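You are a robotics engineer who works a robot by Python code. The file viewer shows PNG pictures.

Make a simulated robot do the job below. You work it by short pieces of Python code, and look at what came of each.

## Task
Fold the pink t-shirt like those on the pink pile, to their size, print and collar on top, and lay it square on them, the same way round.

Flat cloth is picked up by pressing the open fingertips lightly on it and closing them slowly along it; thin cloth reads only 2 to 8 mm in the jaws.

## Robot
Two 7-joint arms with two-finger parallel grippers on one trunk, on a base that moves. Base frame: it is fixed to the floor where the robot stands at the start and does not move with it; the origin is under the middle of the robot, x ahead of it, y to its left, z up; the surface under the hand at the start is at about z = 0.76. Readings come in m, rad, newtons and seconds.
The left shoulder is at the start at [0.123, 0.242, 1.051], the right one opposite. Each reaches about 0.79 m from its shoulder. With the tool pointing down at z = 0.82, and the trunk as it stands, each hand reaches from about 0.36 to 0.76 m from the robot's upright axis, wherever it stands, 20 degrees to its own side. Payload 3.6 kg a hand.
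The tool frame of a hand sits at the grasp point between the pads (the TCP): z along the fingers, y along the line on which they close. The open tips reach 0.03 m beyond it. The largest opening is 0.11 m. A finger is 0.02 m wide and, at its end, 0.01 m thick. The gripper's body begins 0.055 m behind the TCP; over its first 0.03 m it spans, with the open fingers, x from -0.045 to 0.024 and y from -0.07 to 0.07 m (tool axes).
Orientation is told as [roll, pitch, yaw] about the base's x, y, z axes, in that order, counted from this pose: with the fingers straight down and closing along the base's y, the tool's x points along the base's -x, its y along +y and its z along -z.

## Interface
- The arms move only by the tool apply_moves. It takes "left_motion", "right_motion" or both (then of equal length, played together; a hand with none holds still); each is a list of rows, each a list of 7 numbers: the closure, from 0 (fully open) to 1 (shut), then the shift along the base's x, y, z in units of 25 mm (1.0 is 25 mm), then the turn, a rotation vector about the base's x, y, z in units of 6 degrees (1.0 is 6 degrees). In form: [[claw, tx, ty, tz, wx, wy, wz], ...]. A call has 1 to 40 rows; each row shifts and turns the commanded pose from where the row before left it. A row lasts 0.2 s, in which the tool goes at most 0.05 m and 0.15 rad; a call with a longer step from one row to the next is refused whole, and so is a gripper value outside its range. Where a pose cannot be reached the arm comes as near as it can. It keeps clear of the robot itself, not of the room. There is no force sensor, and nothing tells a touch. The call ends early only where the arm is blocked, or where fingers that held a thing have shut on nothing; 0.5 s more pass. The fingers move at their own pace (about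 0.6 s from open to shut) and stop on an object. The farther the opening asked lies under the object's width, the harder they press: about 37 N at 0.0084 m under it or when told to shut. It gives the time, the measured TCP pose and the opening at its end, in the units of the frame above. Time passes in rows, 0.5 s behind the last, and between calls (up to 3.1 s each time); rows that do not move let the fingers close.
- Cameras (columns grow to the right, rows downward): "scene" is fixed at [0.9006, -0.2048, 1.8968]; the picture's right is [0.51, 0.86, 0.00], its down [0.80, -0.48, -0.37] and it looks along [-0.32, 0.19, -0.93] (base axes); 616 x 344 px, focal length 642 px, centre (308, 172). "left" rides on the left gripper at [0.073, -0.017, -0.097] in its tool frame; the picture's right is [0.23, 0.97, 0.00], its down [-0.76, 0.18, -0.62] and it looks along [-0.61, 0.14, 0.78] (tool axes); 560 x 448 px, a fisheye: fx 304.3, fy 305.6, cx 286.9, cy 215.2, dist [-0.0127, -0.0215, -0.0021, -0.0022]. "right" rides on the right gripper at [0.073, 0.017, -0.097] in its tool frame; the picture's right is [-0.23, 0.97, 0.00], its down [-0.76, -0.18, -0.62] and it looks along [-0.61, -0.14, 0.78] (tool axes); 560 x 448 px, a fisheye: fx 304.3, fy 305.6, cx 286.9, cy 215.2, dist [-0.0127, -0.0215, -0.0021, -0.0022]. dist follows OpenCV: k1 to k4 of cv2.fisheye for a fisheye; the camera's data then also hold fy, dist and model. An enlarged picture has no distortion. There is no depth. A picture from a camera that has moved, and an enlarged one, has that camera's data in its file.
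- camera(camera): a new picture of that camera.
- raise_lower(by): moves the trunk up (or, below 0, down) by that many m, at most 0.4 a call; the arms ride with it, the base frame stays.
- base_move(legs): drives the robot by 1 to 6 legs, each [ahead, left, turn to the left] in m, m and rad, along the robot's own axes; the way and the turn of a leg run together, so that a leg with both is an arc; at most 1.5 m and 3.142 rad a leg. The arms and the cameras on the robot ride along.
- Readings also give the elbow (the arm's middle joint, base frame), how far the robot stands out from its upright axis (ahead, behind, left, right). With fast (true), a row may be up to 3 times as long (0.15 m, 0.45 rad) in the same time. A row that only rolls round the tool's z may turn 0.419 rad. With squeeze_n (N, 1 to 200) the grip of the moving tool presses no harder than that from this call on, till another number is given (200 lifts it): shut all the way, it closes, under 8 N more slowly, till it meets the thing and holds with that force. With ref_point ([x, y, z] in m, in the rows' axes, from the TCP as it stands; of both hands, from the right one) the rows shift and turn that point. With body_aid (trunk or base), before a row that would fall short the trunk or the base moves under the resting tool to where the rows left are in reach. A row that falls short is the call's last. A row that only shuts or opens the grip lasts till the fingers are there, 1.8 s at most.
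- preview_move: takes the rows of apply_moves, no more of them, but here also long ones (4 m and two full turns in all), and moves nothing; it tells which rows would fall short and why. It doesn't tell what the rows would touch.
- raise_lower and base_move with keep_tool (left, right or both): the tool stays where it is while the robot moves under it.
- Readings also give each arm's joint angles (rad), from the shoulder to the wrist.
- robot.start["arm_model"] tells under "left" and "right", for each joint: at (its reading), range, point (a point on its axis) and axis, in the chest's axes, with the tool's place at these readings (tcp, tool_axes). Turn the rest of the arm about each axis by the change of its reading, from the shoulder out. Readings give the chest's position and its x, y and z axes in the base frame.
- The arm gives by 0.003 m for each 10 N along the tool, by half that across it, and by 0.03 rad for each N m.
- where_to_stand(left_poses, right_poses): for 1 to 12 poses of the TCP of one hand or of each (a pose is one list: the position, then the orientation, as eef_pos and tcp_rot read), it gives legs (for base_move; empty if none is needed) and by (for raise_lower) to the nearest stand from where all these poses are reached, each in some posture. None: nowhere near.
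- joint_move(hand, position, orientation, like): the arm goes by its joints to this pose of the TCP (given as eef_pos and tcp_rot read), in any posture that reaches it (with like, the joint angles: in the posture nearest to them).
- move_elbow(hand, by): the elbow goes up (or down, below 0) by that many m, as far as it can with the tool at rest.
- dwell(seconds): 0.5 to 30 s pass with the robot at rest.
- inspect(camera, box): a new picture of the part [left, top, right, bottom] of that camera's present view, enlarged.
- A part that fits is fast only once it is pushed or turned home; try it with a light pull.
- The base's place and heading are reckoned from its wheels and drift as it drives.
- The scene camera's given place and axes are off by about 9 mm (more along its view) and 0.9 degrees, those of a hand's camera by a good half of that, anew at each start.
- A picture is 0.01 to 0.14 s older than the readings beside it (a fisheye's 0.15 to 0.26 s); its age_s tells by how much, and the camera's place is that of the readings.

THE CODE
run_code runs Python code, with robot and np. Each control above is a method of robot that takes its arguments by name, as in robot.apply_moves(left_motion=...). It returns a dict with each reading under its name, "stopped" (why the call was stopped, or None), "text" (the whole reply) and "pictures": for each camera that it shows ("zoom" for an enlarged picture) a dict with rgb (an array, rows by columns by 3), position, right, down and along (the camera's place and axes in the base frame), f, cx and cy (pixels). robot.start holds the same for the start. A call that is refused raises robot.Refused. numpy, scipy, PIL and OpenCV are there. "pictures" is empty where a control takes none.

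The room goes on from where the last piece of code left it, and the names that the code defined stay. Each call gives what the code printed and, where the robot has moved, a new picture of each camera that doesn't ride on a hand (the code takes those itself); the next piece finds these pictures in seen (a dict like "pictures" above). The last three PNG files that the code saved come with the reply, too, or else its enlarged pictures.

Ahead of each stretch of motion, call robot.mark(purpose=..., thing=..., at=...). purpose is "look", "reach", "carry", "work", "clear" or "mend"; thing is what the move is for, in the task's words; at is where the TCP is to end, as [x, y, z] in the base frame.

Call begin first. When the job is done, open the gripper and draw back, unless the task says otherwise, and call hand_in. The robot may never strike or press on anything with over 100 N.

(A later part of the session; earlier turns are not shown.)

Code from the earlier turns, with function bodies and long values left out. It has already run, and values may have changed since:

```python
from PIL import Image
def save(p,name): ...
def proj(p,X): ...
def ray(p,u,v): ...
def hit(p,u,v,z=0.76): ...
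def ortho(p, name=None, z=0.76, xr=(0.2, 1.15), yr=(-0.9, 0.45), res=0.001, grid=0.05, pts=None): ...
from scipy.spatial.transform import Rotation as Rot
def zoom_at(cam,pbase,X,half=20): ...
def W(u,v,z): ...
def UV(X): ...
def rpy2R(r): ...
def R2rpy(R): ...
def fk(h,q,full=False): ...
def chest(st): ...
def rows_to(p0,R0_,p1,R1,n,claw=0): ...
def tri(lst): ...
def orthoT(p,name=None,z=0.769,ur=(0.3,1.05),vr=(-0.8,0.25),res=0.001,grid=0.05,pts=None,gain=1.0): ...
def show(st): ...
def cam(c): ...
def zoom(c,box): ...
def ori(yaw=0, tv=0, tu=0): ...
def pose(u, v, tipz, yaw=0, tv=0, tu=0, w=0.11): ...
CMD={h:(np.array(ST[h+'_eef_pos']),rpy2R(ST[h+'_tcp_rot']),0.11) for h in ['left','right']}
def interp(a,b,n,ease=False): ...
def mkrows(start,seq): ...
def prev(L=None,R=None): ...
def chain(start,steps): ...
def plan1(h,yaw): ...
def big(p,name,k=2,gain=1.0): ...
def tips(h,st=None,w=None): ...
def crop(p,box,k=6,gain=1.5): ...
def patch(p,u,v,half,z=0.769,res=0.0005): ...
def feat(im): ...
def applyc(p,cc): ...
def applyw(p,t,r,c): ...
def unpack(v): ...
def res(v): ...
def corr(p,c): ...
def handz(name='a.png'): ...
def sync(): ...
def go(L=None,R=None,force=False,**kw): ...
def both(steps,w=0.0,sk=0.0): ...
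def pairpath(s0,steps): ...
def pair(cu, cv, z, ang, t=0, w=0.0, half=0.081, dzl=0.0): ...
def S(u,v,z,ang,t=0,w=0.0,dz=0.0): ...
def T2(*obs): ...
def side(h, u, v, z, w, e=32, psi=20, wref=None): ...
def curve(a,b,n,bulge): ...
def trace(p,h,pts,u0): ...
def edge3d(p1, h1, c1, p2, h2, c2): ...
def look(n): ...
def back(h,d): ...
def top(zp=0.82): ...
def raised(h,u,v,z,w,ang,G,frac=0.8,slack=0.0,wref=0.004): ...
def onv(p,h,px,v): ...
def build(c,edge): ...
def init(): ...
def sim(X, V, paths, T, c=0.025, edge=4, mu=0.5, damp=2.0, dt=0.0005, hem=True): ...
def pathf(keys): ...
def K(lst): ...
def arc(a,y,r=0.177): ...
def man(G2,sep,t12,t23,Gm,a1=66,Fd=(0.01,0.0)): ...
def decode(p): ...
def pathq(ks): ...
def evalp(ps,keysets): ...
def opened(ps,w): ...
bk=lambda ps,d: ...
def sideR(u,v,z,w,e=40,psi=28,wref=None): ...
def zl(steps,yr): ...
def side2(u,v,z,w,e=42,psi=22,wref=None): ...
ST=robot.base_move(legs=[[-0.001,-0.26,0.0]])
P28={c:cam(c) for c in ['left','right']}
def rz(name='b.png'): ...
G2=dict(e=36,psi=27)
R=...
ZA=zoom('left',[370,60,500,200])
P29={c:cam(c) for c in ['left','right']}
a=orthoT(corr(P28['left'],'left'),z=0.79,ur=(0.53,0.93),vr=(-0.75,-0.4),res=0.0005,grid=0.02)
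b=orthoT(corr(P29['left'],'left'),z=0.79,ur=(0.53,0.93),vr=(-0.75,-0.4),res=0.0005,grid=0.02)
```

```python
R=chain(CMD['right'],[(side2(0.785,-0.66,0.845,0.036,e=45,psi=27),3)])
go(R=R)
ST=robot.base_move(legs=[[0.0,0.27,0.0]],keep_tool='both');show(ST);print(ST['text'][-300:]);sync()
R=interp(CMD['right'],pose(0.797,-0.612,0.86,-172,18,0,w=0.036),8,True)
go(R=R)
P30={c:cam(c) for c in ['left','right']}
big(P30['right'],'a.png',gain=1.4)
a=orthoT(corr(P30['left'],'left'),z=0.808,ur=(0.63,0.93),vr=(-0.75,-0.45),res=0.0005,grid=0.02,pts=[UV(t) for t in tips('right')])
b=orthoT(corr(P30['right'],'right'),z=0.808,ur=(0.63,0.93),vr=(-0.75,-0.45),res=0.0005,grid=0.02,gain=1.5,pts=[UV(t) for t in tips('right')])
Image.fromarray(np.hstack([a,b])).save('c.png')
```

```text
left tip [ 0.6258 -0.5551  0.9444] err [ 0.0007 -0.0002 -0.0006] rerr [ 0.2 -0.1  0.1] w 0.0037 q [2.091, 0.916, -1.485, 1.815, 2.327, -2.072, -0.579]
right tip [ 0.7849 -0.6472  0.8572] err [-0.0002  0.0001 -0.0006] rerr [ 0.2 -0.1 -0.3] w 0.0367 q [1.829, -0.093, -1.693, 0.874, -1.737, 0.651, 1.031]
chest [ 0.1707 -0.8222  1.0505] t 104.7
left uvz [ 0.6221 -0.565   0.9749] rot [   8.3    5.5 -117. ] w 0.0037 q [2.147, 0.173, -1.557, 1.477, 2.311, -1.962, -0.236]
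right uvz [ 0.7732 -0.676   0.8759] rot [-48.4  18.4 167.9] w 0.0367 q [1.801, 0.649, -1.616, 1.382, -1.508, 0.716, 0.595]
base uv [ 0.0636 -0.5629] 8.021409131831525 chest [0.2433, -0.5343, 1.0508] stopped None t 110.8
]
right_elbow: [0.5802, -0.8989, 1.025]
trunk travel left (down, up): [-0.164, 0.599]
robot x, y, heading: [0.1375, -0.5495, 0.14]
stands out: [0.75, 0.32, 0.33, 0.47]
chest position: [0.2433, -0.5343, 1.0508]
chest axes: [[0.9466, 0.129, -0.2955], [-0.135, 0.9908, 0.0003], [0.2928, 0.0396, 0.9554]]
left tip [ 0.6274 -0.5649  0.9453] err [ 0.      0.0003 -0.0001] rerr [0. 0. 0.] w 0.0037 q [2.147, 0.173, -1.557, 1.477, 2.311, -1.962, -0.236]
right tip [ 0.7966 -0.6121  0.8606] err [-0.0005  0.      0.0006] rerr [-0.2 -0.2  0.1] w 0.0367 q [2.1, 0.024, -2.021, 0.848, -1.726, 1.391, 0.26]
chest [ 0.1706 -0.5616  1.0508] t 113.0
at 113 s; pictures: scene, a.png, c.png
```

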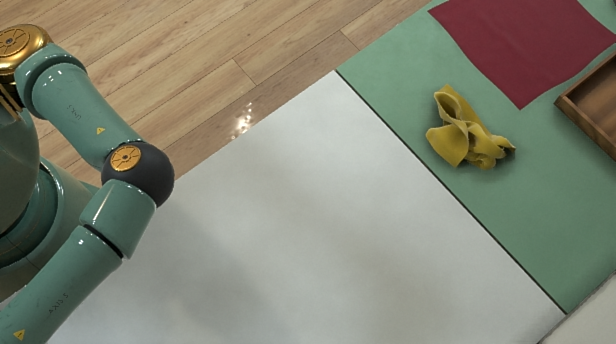

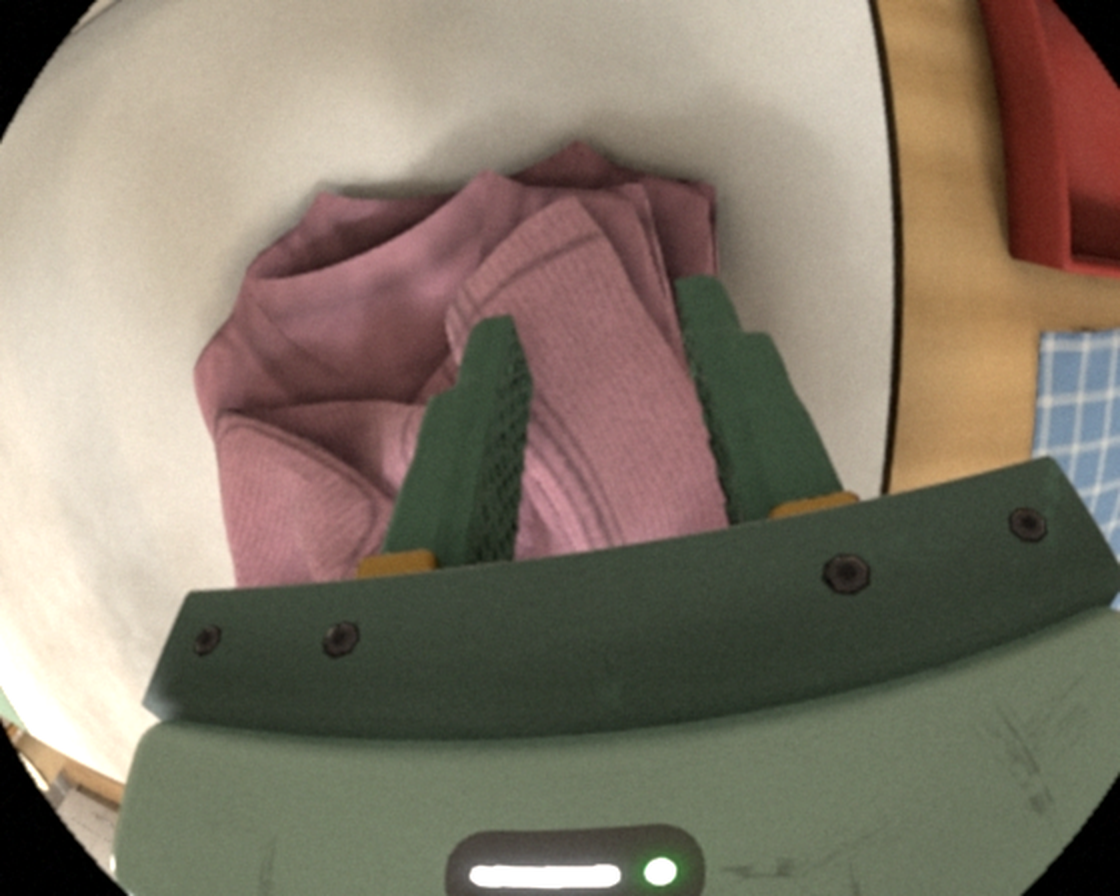

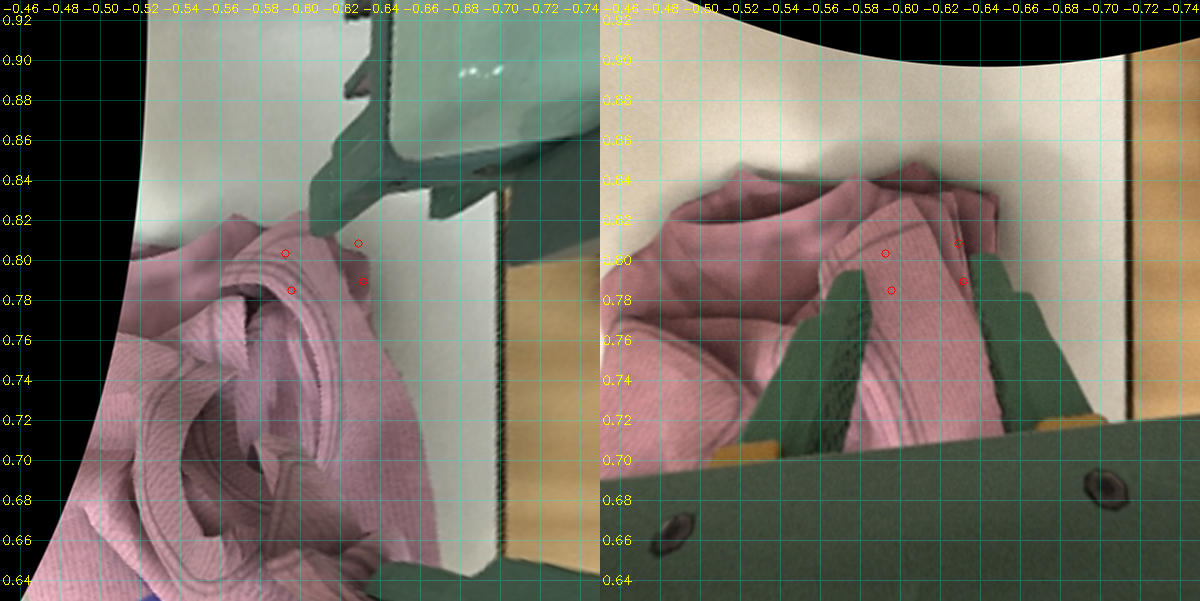

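```python
def tilted(u,v,z,yaw,t,w):
    # pitch about the closing axis; t>0 leans the fingers away from the camera side's opposite
    Rm=ori(yaw);Rm=Rot.from_rotvec(Rm[:,1]*np.radians(t)).as_matrix()@Rm
    return (W(u,v,z)-0.03*Rm[:,2],Rm,w)
print(UV(tilted(0,0,0,-160,17,0)[1][:,2]))
R=chain(CMD['right'],[(tilted(0.801,-0.606,0.83,-160,17,0.04),2),(tilted(0.801,-0.606,0.806,-160,17,0.04),4)])
assert UV(R[-1][1][:,2])[0]>0
go(R=R)
_=rz()
```

```text
[ 0.2747  0.1    -0.9563]
left tip [ 0.627  -0.5646  0.9455] err [-0.0003  0.0005  0.0001] rerr [0. 0. 0.] w 0.0037 q [2.145, 0.173, -1.557, 1.477, 2.311, -1.962, -0.236]
right tip [ 0.8006 -0.6056  0.8082] err [-0.0004  0.0003  0.0022] rerr [ 0.3 -0.   0.3] w 0.0398 q [1.969, 0.038, -1.969, 0.773, -1.677, 1.286, 0.007]
chest [ 0.17   -0.5615  1.0509] t 114.7
at 115 s; pictures: scene, b.png
```

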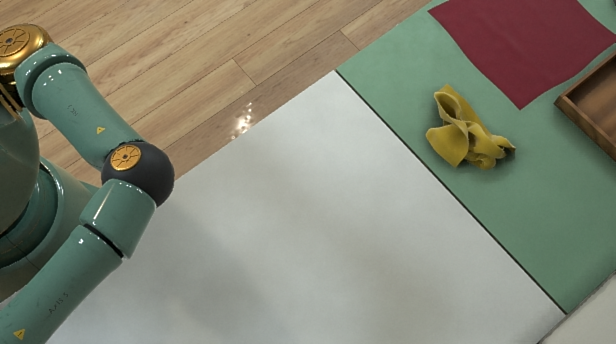

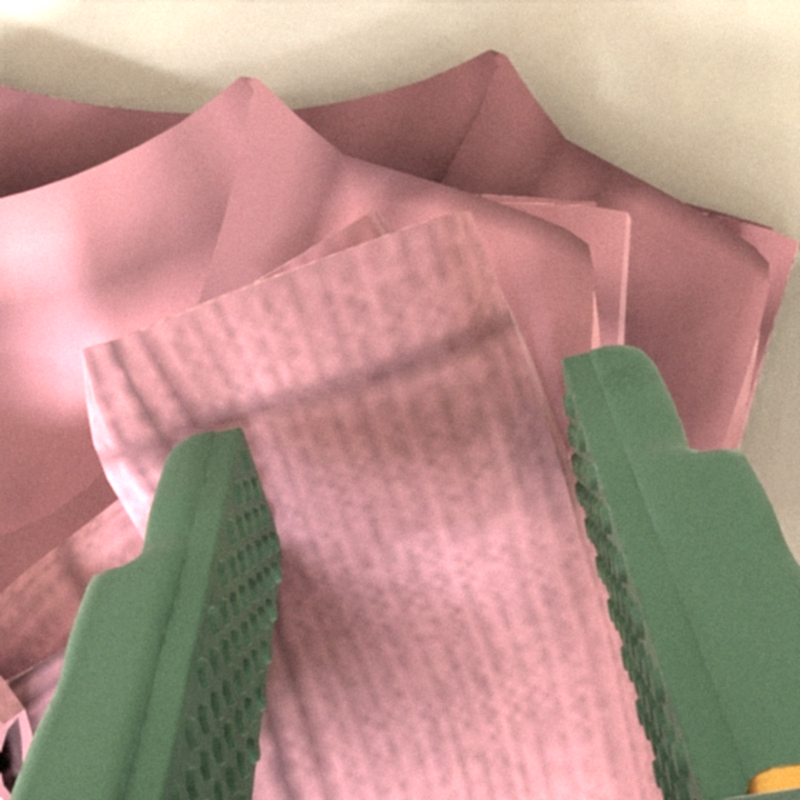

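```python
show(ST)
print(CMD)
pl=cam('left'); pr=cam('right')
big(pl,'l.png'); big(pr,'r.png')
```

```text
left uvz [ 0.6218 -0.5645  0.975 ] rot [   8.3    5.5 -117. ] w 0.0037 q [2.145, 0.173, -1.557, 1.477, 2.311, -1.962, -0.236]
right uvz [ 0.7924 -0.6087  0.8369] rot [  -0.2   17.1 -152.2] w 0.0398 q [1.969, 0.038, -1.969, 0.773, -1.677, 1.286, 0.007]
base uv [ 0.0636 -0.563 ] 8.021409131831525 chest [0.2428, -0.5341, 1.0509] stopped None t 114.7
{'left': (array([ 0.6914, -0.4778,  0.9749]), array([[ 0.4519,  0.8754,  0.1718],
       [ 0.8869, -0.4615,  0.0189],
       [ 0.0959,  0.1438, -0.9849]]), 0.0), 'right': (array([ 0.8663, -0.4988,  0.8347]), array([[ 0.8475,  0.4633,  0.2591],
       [ 0.4431, -0.8862,  0.1355],
       [ 0.2924, -0.    , -0.9563]]), 0.04)}
at 115 s; pictures: l.png, r.png
```

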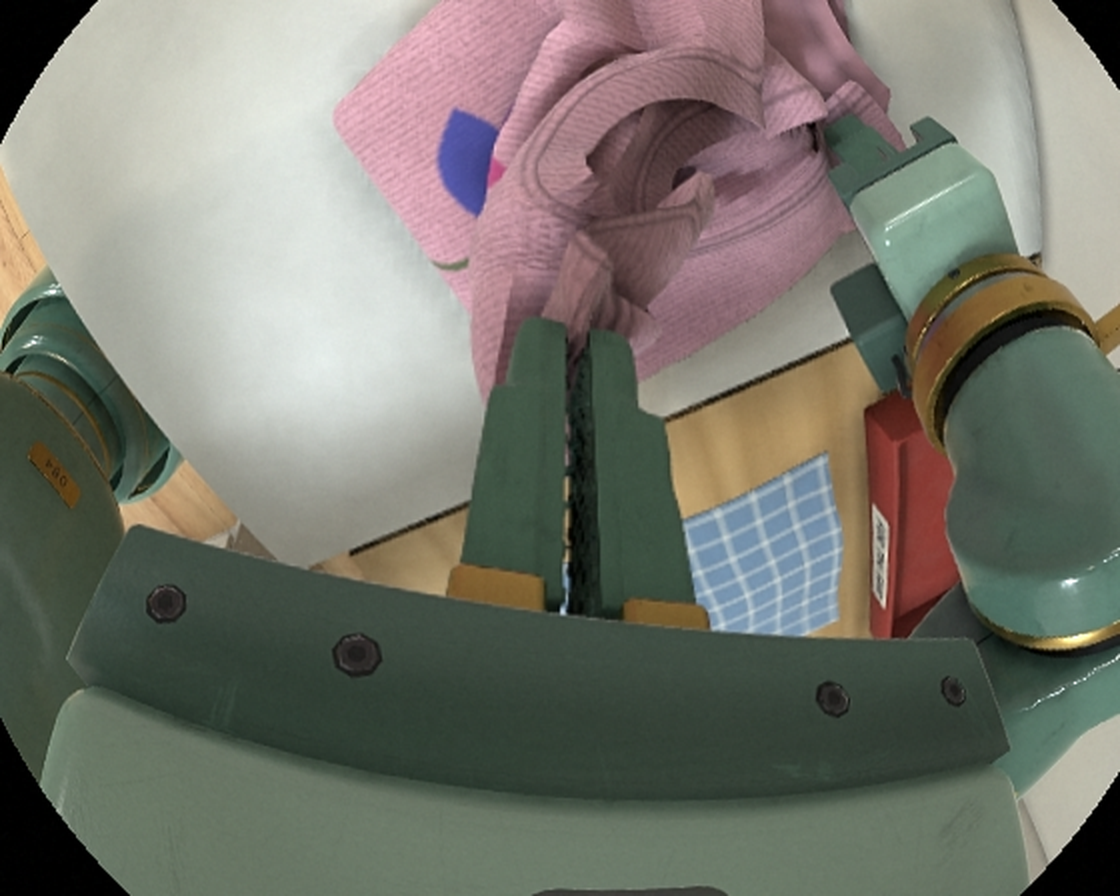

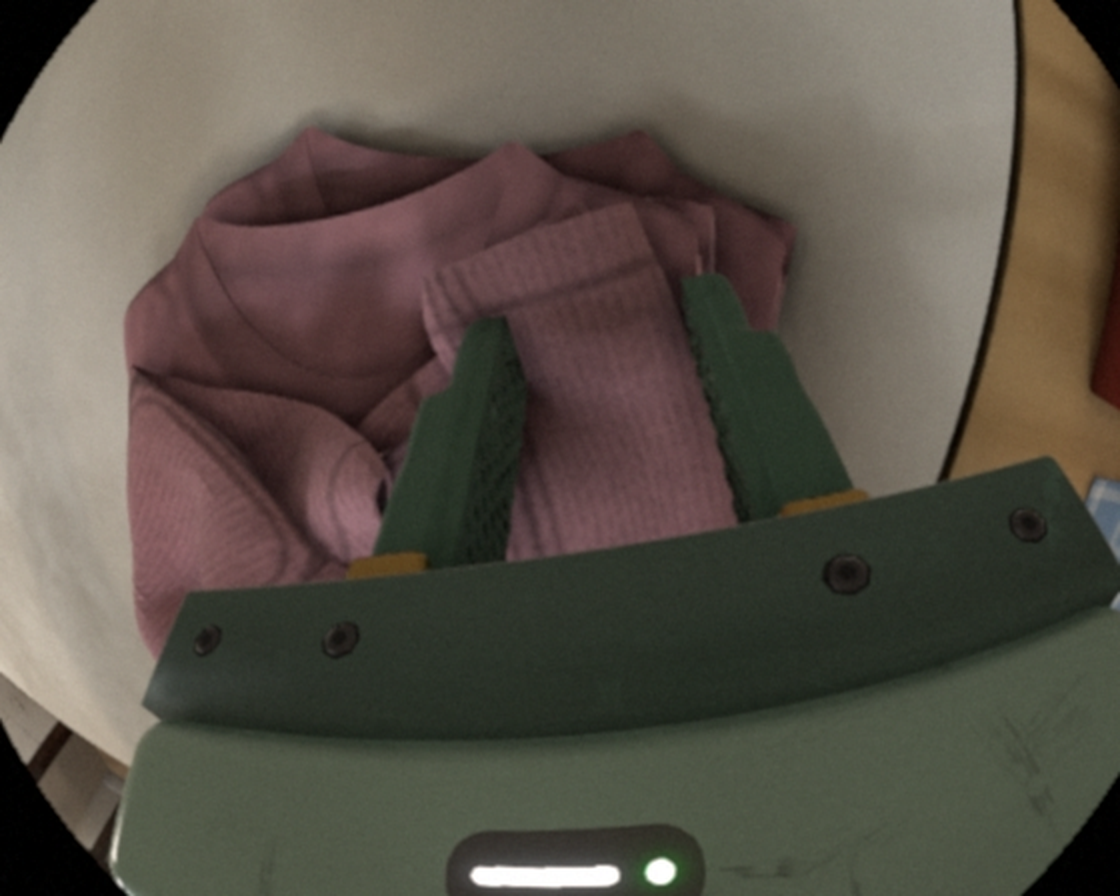

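```python
robot.mark(purpose='mend',thing='pink t-shirt',at=[float(x) for x in CMD['right'][0]])
R=interp(CMD['right'],tilted(0.801,-0.606,0.8055,-160,17,0.0),7)
R+= [R[-1]]
go(R=R);show(ST)
pl=cam('left'); pr=cam('right')
big(pl,'l.png'); big(pr,'r.png',gain=1.4)
```

```text
left tip [ 0.6269 -0.5646  0.9457] err [-0.0004  0.0006  0.0003] rerr [0. 0. 0.] w 0.0037 q [2.147, 0.173, -1.557, 1.477, 2.311, -1.962, -0.236]
right tip [ 0.8005 -0.6054  0.8081] err [-0.0005  0.0006  0.0026] rerr [ 0.  -0.   0.3] w 0.0053 q [1.969, 0.033, -1.969, 0.768, -1.677, 1.29, 0.002]
chest [ 0.17   -0.5614  1.0508] t 117.9
left uvz [ 0.6217 -0.5645  0.9752] rot [   8.3    5.5 -117. ] w 0.0037 q [2.147, 0.173, -1.557, 1.477, 2.311, -1.962, -0.236]
right uvz [ 0.7923 -0.6084  0.8368] rot [   0.    17.  -152.1] w 0.0053 q [1.969, 0.033, -1.969, 0.768, -1.677, 1.29, 0.002]
base uv [ 0.0637 -0.563 ] 8.021409131831525 chest [0.2428, -0.534, 1.0508] stopped None t 117.9
at 118 s; pictures: scene, l.png, r.png
```

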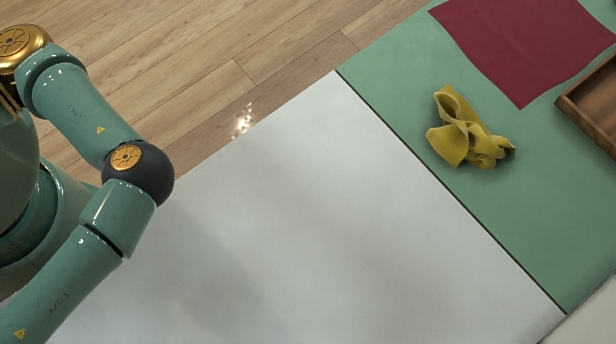

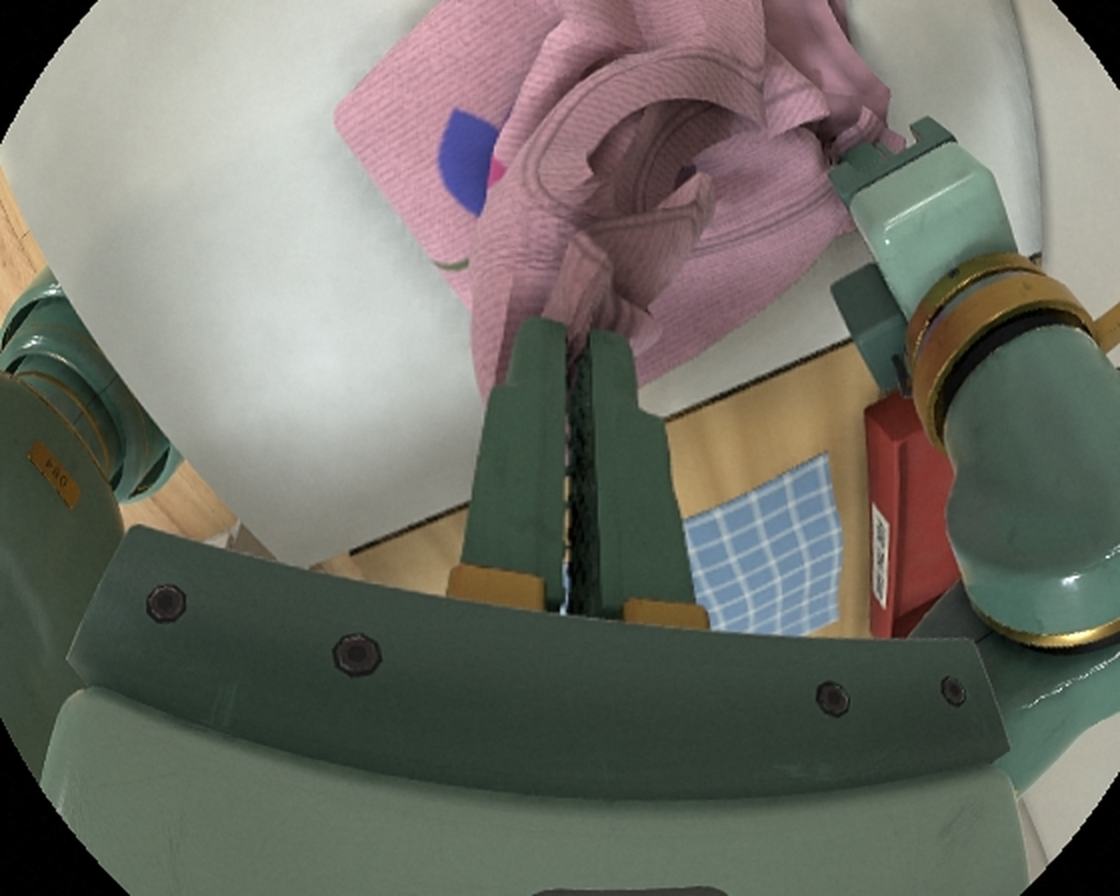

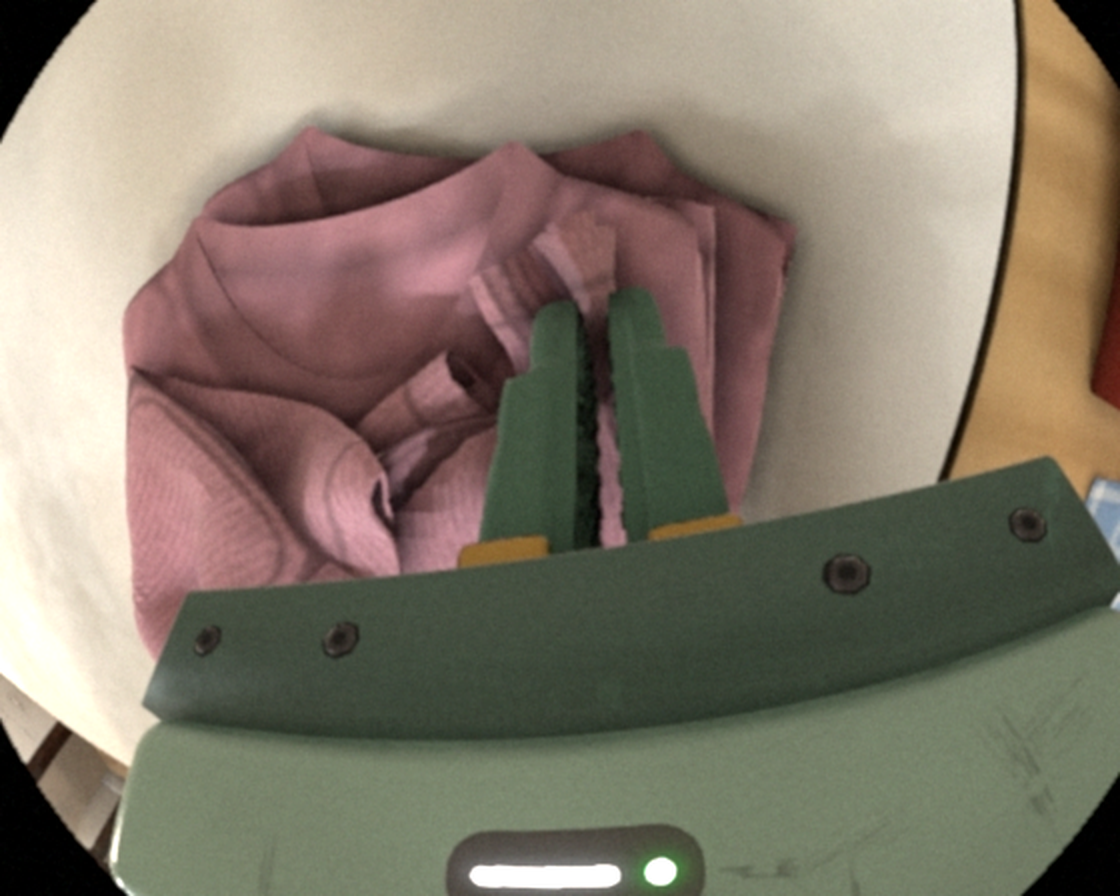

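```python
L=chain(CMD['left'],[(pose(0.635,-0.555,0.98,-120,11,w=0),3),(pose(0.665,-0.47,1.09,-102,16,w=0),8),(pose(0.69,-0.385,1.175,-90,20,w=0),8)])
R=chain(CMD['right'],[(tilted(0.79,-0.61,0.87,-168,17,0.0),3),(pose(0.725,-0.68,1.04,-222,18,w=0),8),(pose(0.69,-0.745,1.17,-270,20,w=0),8)])
for i in range(0,len(L),2): print(i,UV(L[i][0]),UV(R[i][0]),np.linalg.norm(L[i][0]-R[i][0]).round(3))
r=prev(L,R)
```

```text
0 [ 0.6245 -0.5617  0.9864] [ 0.789  -0.6099  0.8557] 0.216
2 [ 0.6293 -0.555   1.0094] [ 0.7814 -0.6118  0.8987] 0.197
4 [ 0.6361 -0.5338  1.0368] [ 0.765  -0.6289  0.9411] 0.187
6 [ 0.643  -0.5125  1.0641] [ 0.7486 -0.6459  0.9836] 0.188
8 [ 0.6499 -0.4912  1.0915] [ 0.7322 -0.663   1.0261] 0.201
10 [ 0.6567 -0.47    1.1188] [ 0.7157 -0.68    1.0685] 0.224
12 [ 0.6625 -0.4487  1.1399] [ 0.7067 -0.6963  1.1009] 0.254
14 [ 0.6682 -0.4275  1.161 ] [ 0.6977 -0.7125  1.1334] 0.288
16 [ 0.674  -0.4062  1.1821] [ 0.6887 -0.7288  1.1658] 0.323
18 [ 0.6797 -0.385   1.2032] [ 0.6797 -0.745   1.1982] 0.36
every row is in reach
at 118 s; pictures: scene
```

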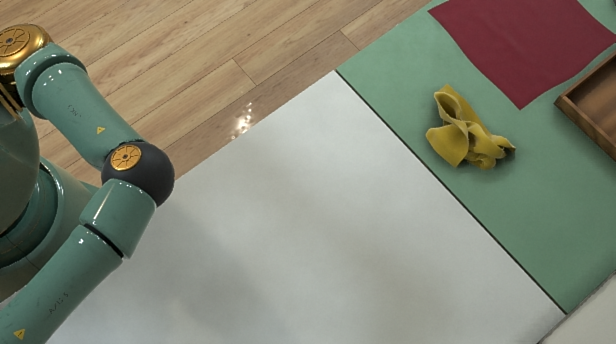

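```python
robot.mark(purpose='mend',thing='pink t-shirt',at=[float(x) for x in R[-1][0]])
go(L,R);show(ST)
pl=cam('left'); pr=cam('right')
big(pl,'l.png'); big(pr,'r.png',gain=1.4)
```

```text
left tip [ 0.6898 -0.3851  1.1745] err [-0.0001 -0.0003 -0.0005] rerr [0.3 0.2 0.1] w 0.0036 q [2.564, 0.386, -1.618, 1.065, 2.625, -2.26, -0.061]
right tip [ 0.6905 -0.7442  1.1693] err [ 0.0005  0.0008 -0.0007] rerr [ 0.1  0.1 -0.1] w 0.0049 q [2.754, 0.374, -2.019, 1.098, -1.667, 1.958, 1.557]
chest [ 0.1706 -0.5616  1.0507] t 122.2
left uvz [ 0.6796 -0.3853  1.2027] rot [ 19.9   0.3 -82.3] w 0.0036 q [2.564, 0.386, -1.618, 1.065, 2.625, -2.26, -0.061]
right uvz [ 0.6802 -0.7442  1.1975] rot [-19.9  -0.1  97.5] w 0.0049 q [2.754, 0.374, -2.019, 1.098, -1.667, 1.958, 1.557]
base uv [ 0.0636 -0.563 ] 8.021409131831525 chest [0.2434, -0.5341, 1.0507] stopped None t 122.2
at 123 s; pictures: scene, l.png, r.png
```

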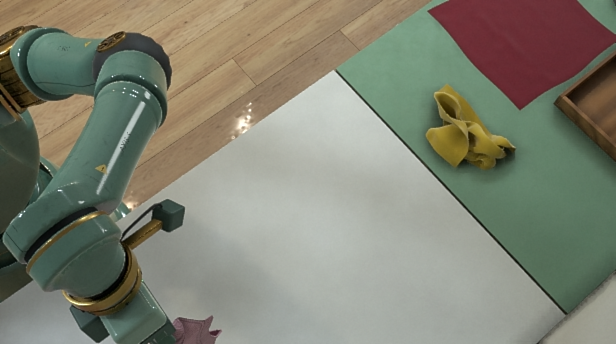

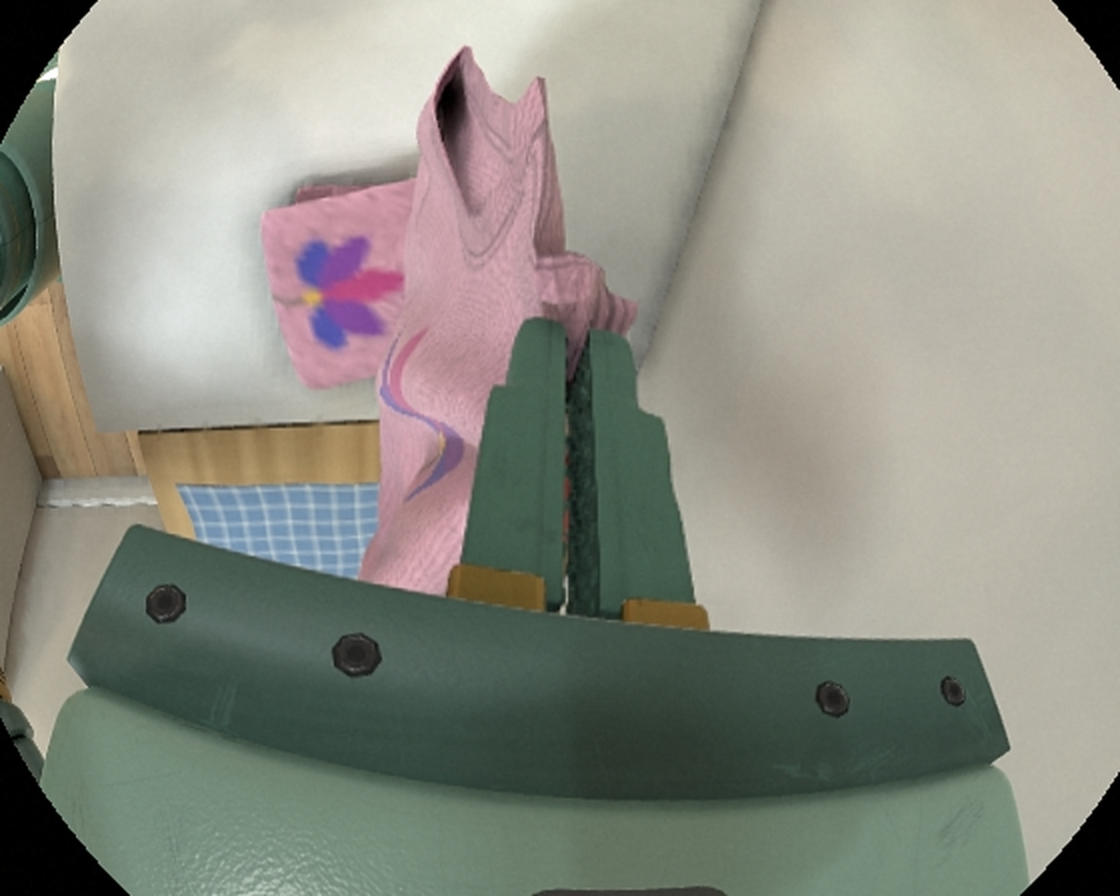

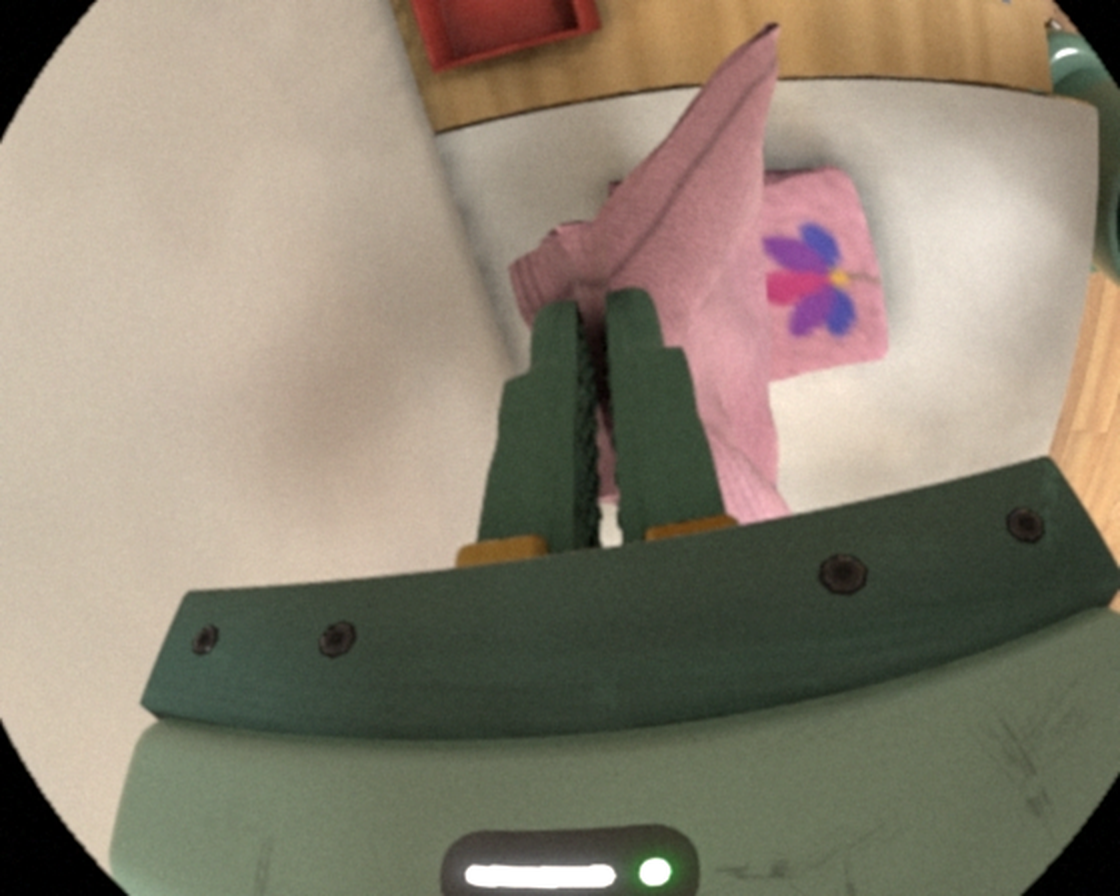

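```python
PL0,PR0=pl,pr
orthoT(corr(pl,'left'),'a.png',z=0.80,ur=(0.5,0.95),vr=(-0.8,-0.35),res=0.0006)
orthoT(corr(pr,'right'),'b.png',z=0.80,ur=(0.5,0.95),vr=(-0.8,-0.35),res=0.0006,gain=1.3)
```

```text
at 123 s; pictures: a.png, b.png
```

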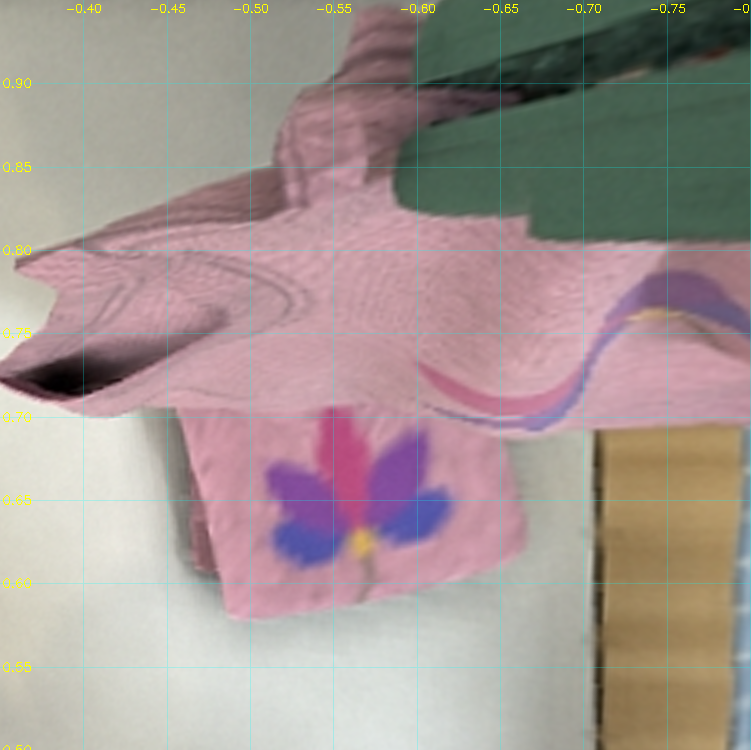

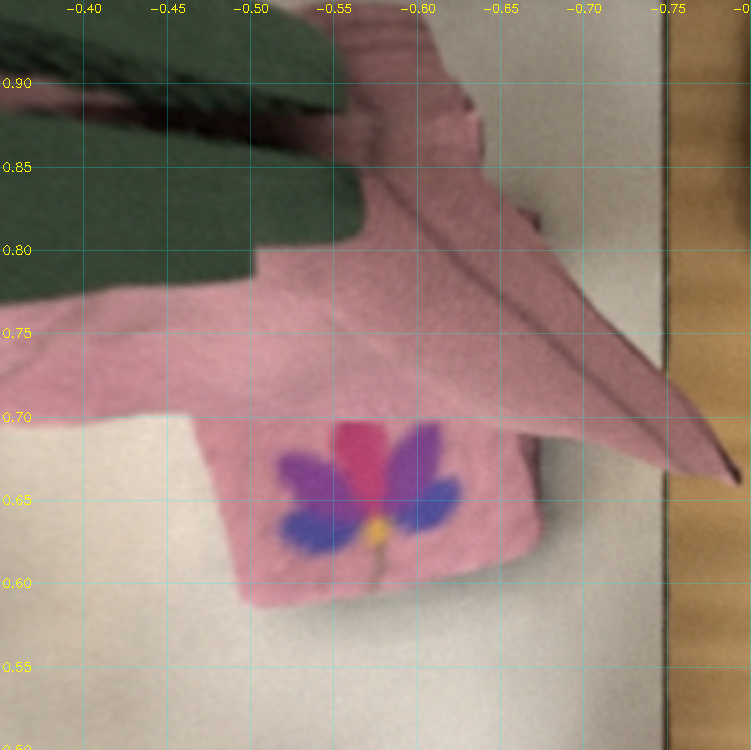

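```python
robot.mark(purpose='mend',thing='pink t-shirt',at=[float(x) for x in W(0.68,0.035,1.2)])
ST=robot.base_move(legs=[[0.002,0.415,-0.005]]);sync();show(ST)
pl=cam('left'); pr=cam('right')
big(pl,'l.png'); big(pr,'r.png',gain=1.4)
ps=cam('scene');big(ps,'s.png')
```

```text
left uvz [0.6764 0.0245 1.2028] rot [ 20.   -0.2 -82.2] w 0.0036 q [2.562, 0.391, -1.613, 1.07, 2.621, -2.253, -0.063]
right uvz [ 0.6778 -0.3347  1.1979] rot [-19.9  -0.1  97.8] w 0.0049 q [2.756, 0.375, -2.019, 1.101, -1.667, 1.96, 1.555]
base uv [ 0.0632 -0.1583] 7.849521793292279 chest [0.1873, -0.1302, 1.0508] stopped None t 126.2
at 128 s; pictures: scene, l.png, r.png, s.png
```

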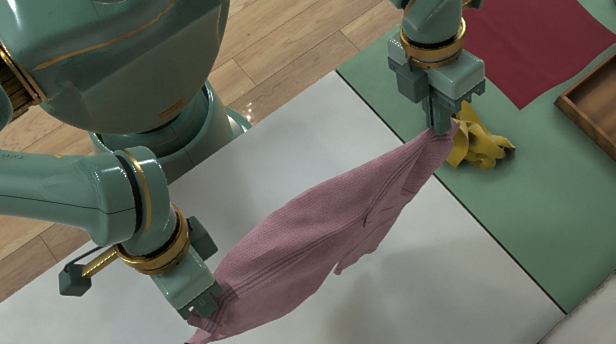

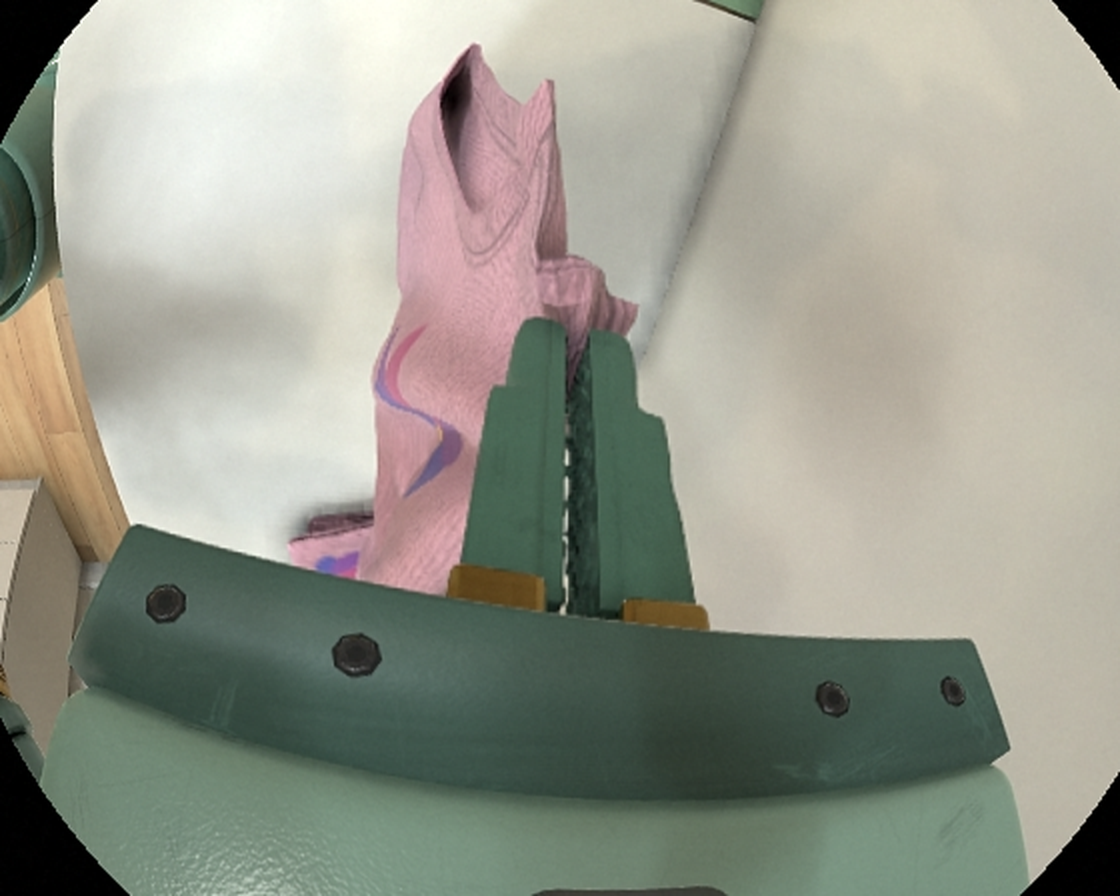

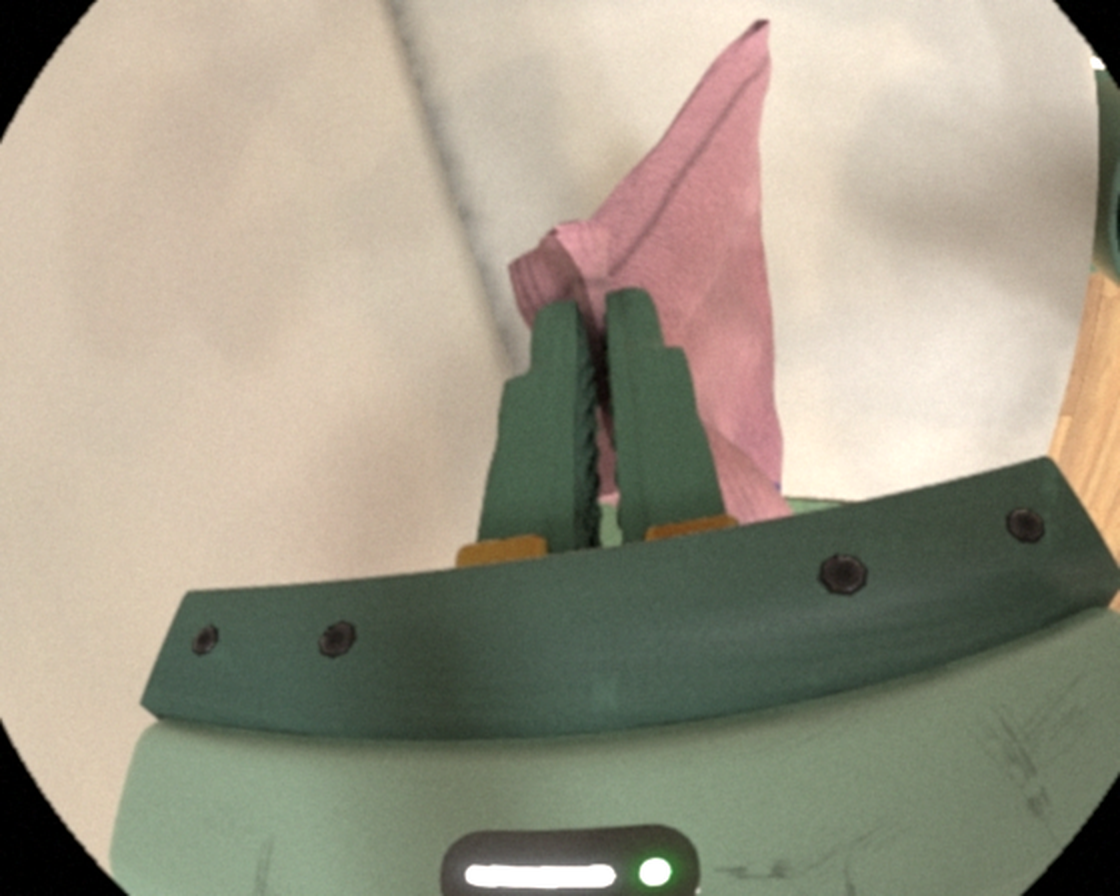

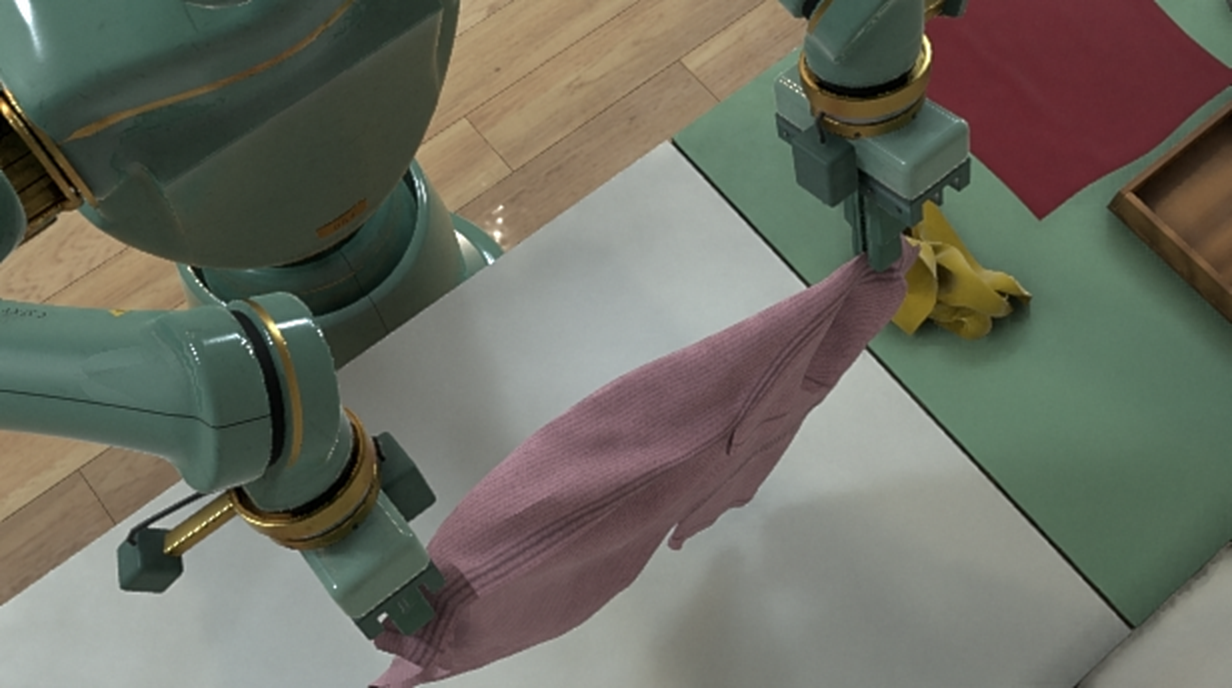

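```python
VL,VR=0.052,-0.353
def both(steps,w=0.0,sk=0.0,dzl=0.005):
    L=chain(CMD['left'],[(pose(u+0.003+sk,VL,z+dzl,-90,tv,w=w),n) for u,z,tv,n in steps])
    R=chain(CMD['right'],[(pose(u-sk,VR,z,-270,tv,w=w),n) for u,z,tv,n in steps])
    return L,R
L,R=both([(0.74,1.16,20,5)])
robot.mark(purpose='work',thing='pink t-shirt',at=[float(x) for x in L[-1][0]])
go(L,R);show(ST)
pl=cam('left'); pr=cam('right')
big(pl,'l.png'); big(pr,'r.png',gain=1.4)
ps=cam('scene');big(ps,'s.png')
```

```text
left tip [0.7422 0.0521 1.1652] err [-0.0009  0.0002  0.0001] rerr [-0.3 -0.3  0.1] w 0.0036 q [2.463, 0.279, -1.555, 0.719, 2.478, -2.251, -0.311]
right tip [ 0.74   -0.3523  1.1604] err [0.0001 0.0007 0.0004] rerr [-0.1  0.1  0.3] w 0.0049 q [2.641, 0.267, -2.063, 0.787, -1.674, 1.97, 1.356]
chest [ 0.1682 -0.1537  1.0508] t 129.2
left uvz [0.7318 0.0522 1.1933] rot [ 20.2  -0.3 -82.3] w 0.0036 q [2.463, 0.279, -1.555, 0.719, 2.478, -2.251, -0.311]
right uvz [ 0.7298 -0.3523  1.1886] rot [-19.9   0.1  97.9] w 0.0049 q [2.641, 0.267, -2.063, 0.787, -1.674, 1.97, 1.356]
base uv [ 0.0632 -0.1586] 7.849521793292279 chest [0.1871, -0.1301, 1.0508] stopped None t 129.2
at 131 s; pictures: scene, l.png, r.png, s.png
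```

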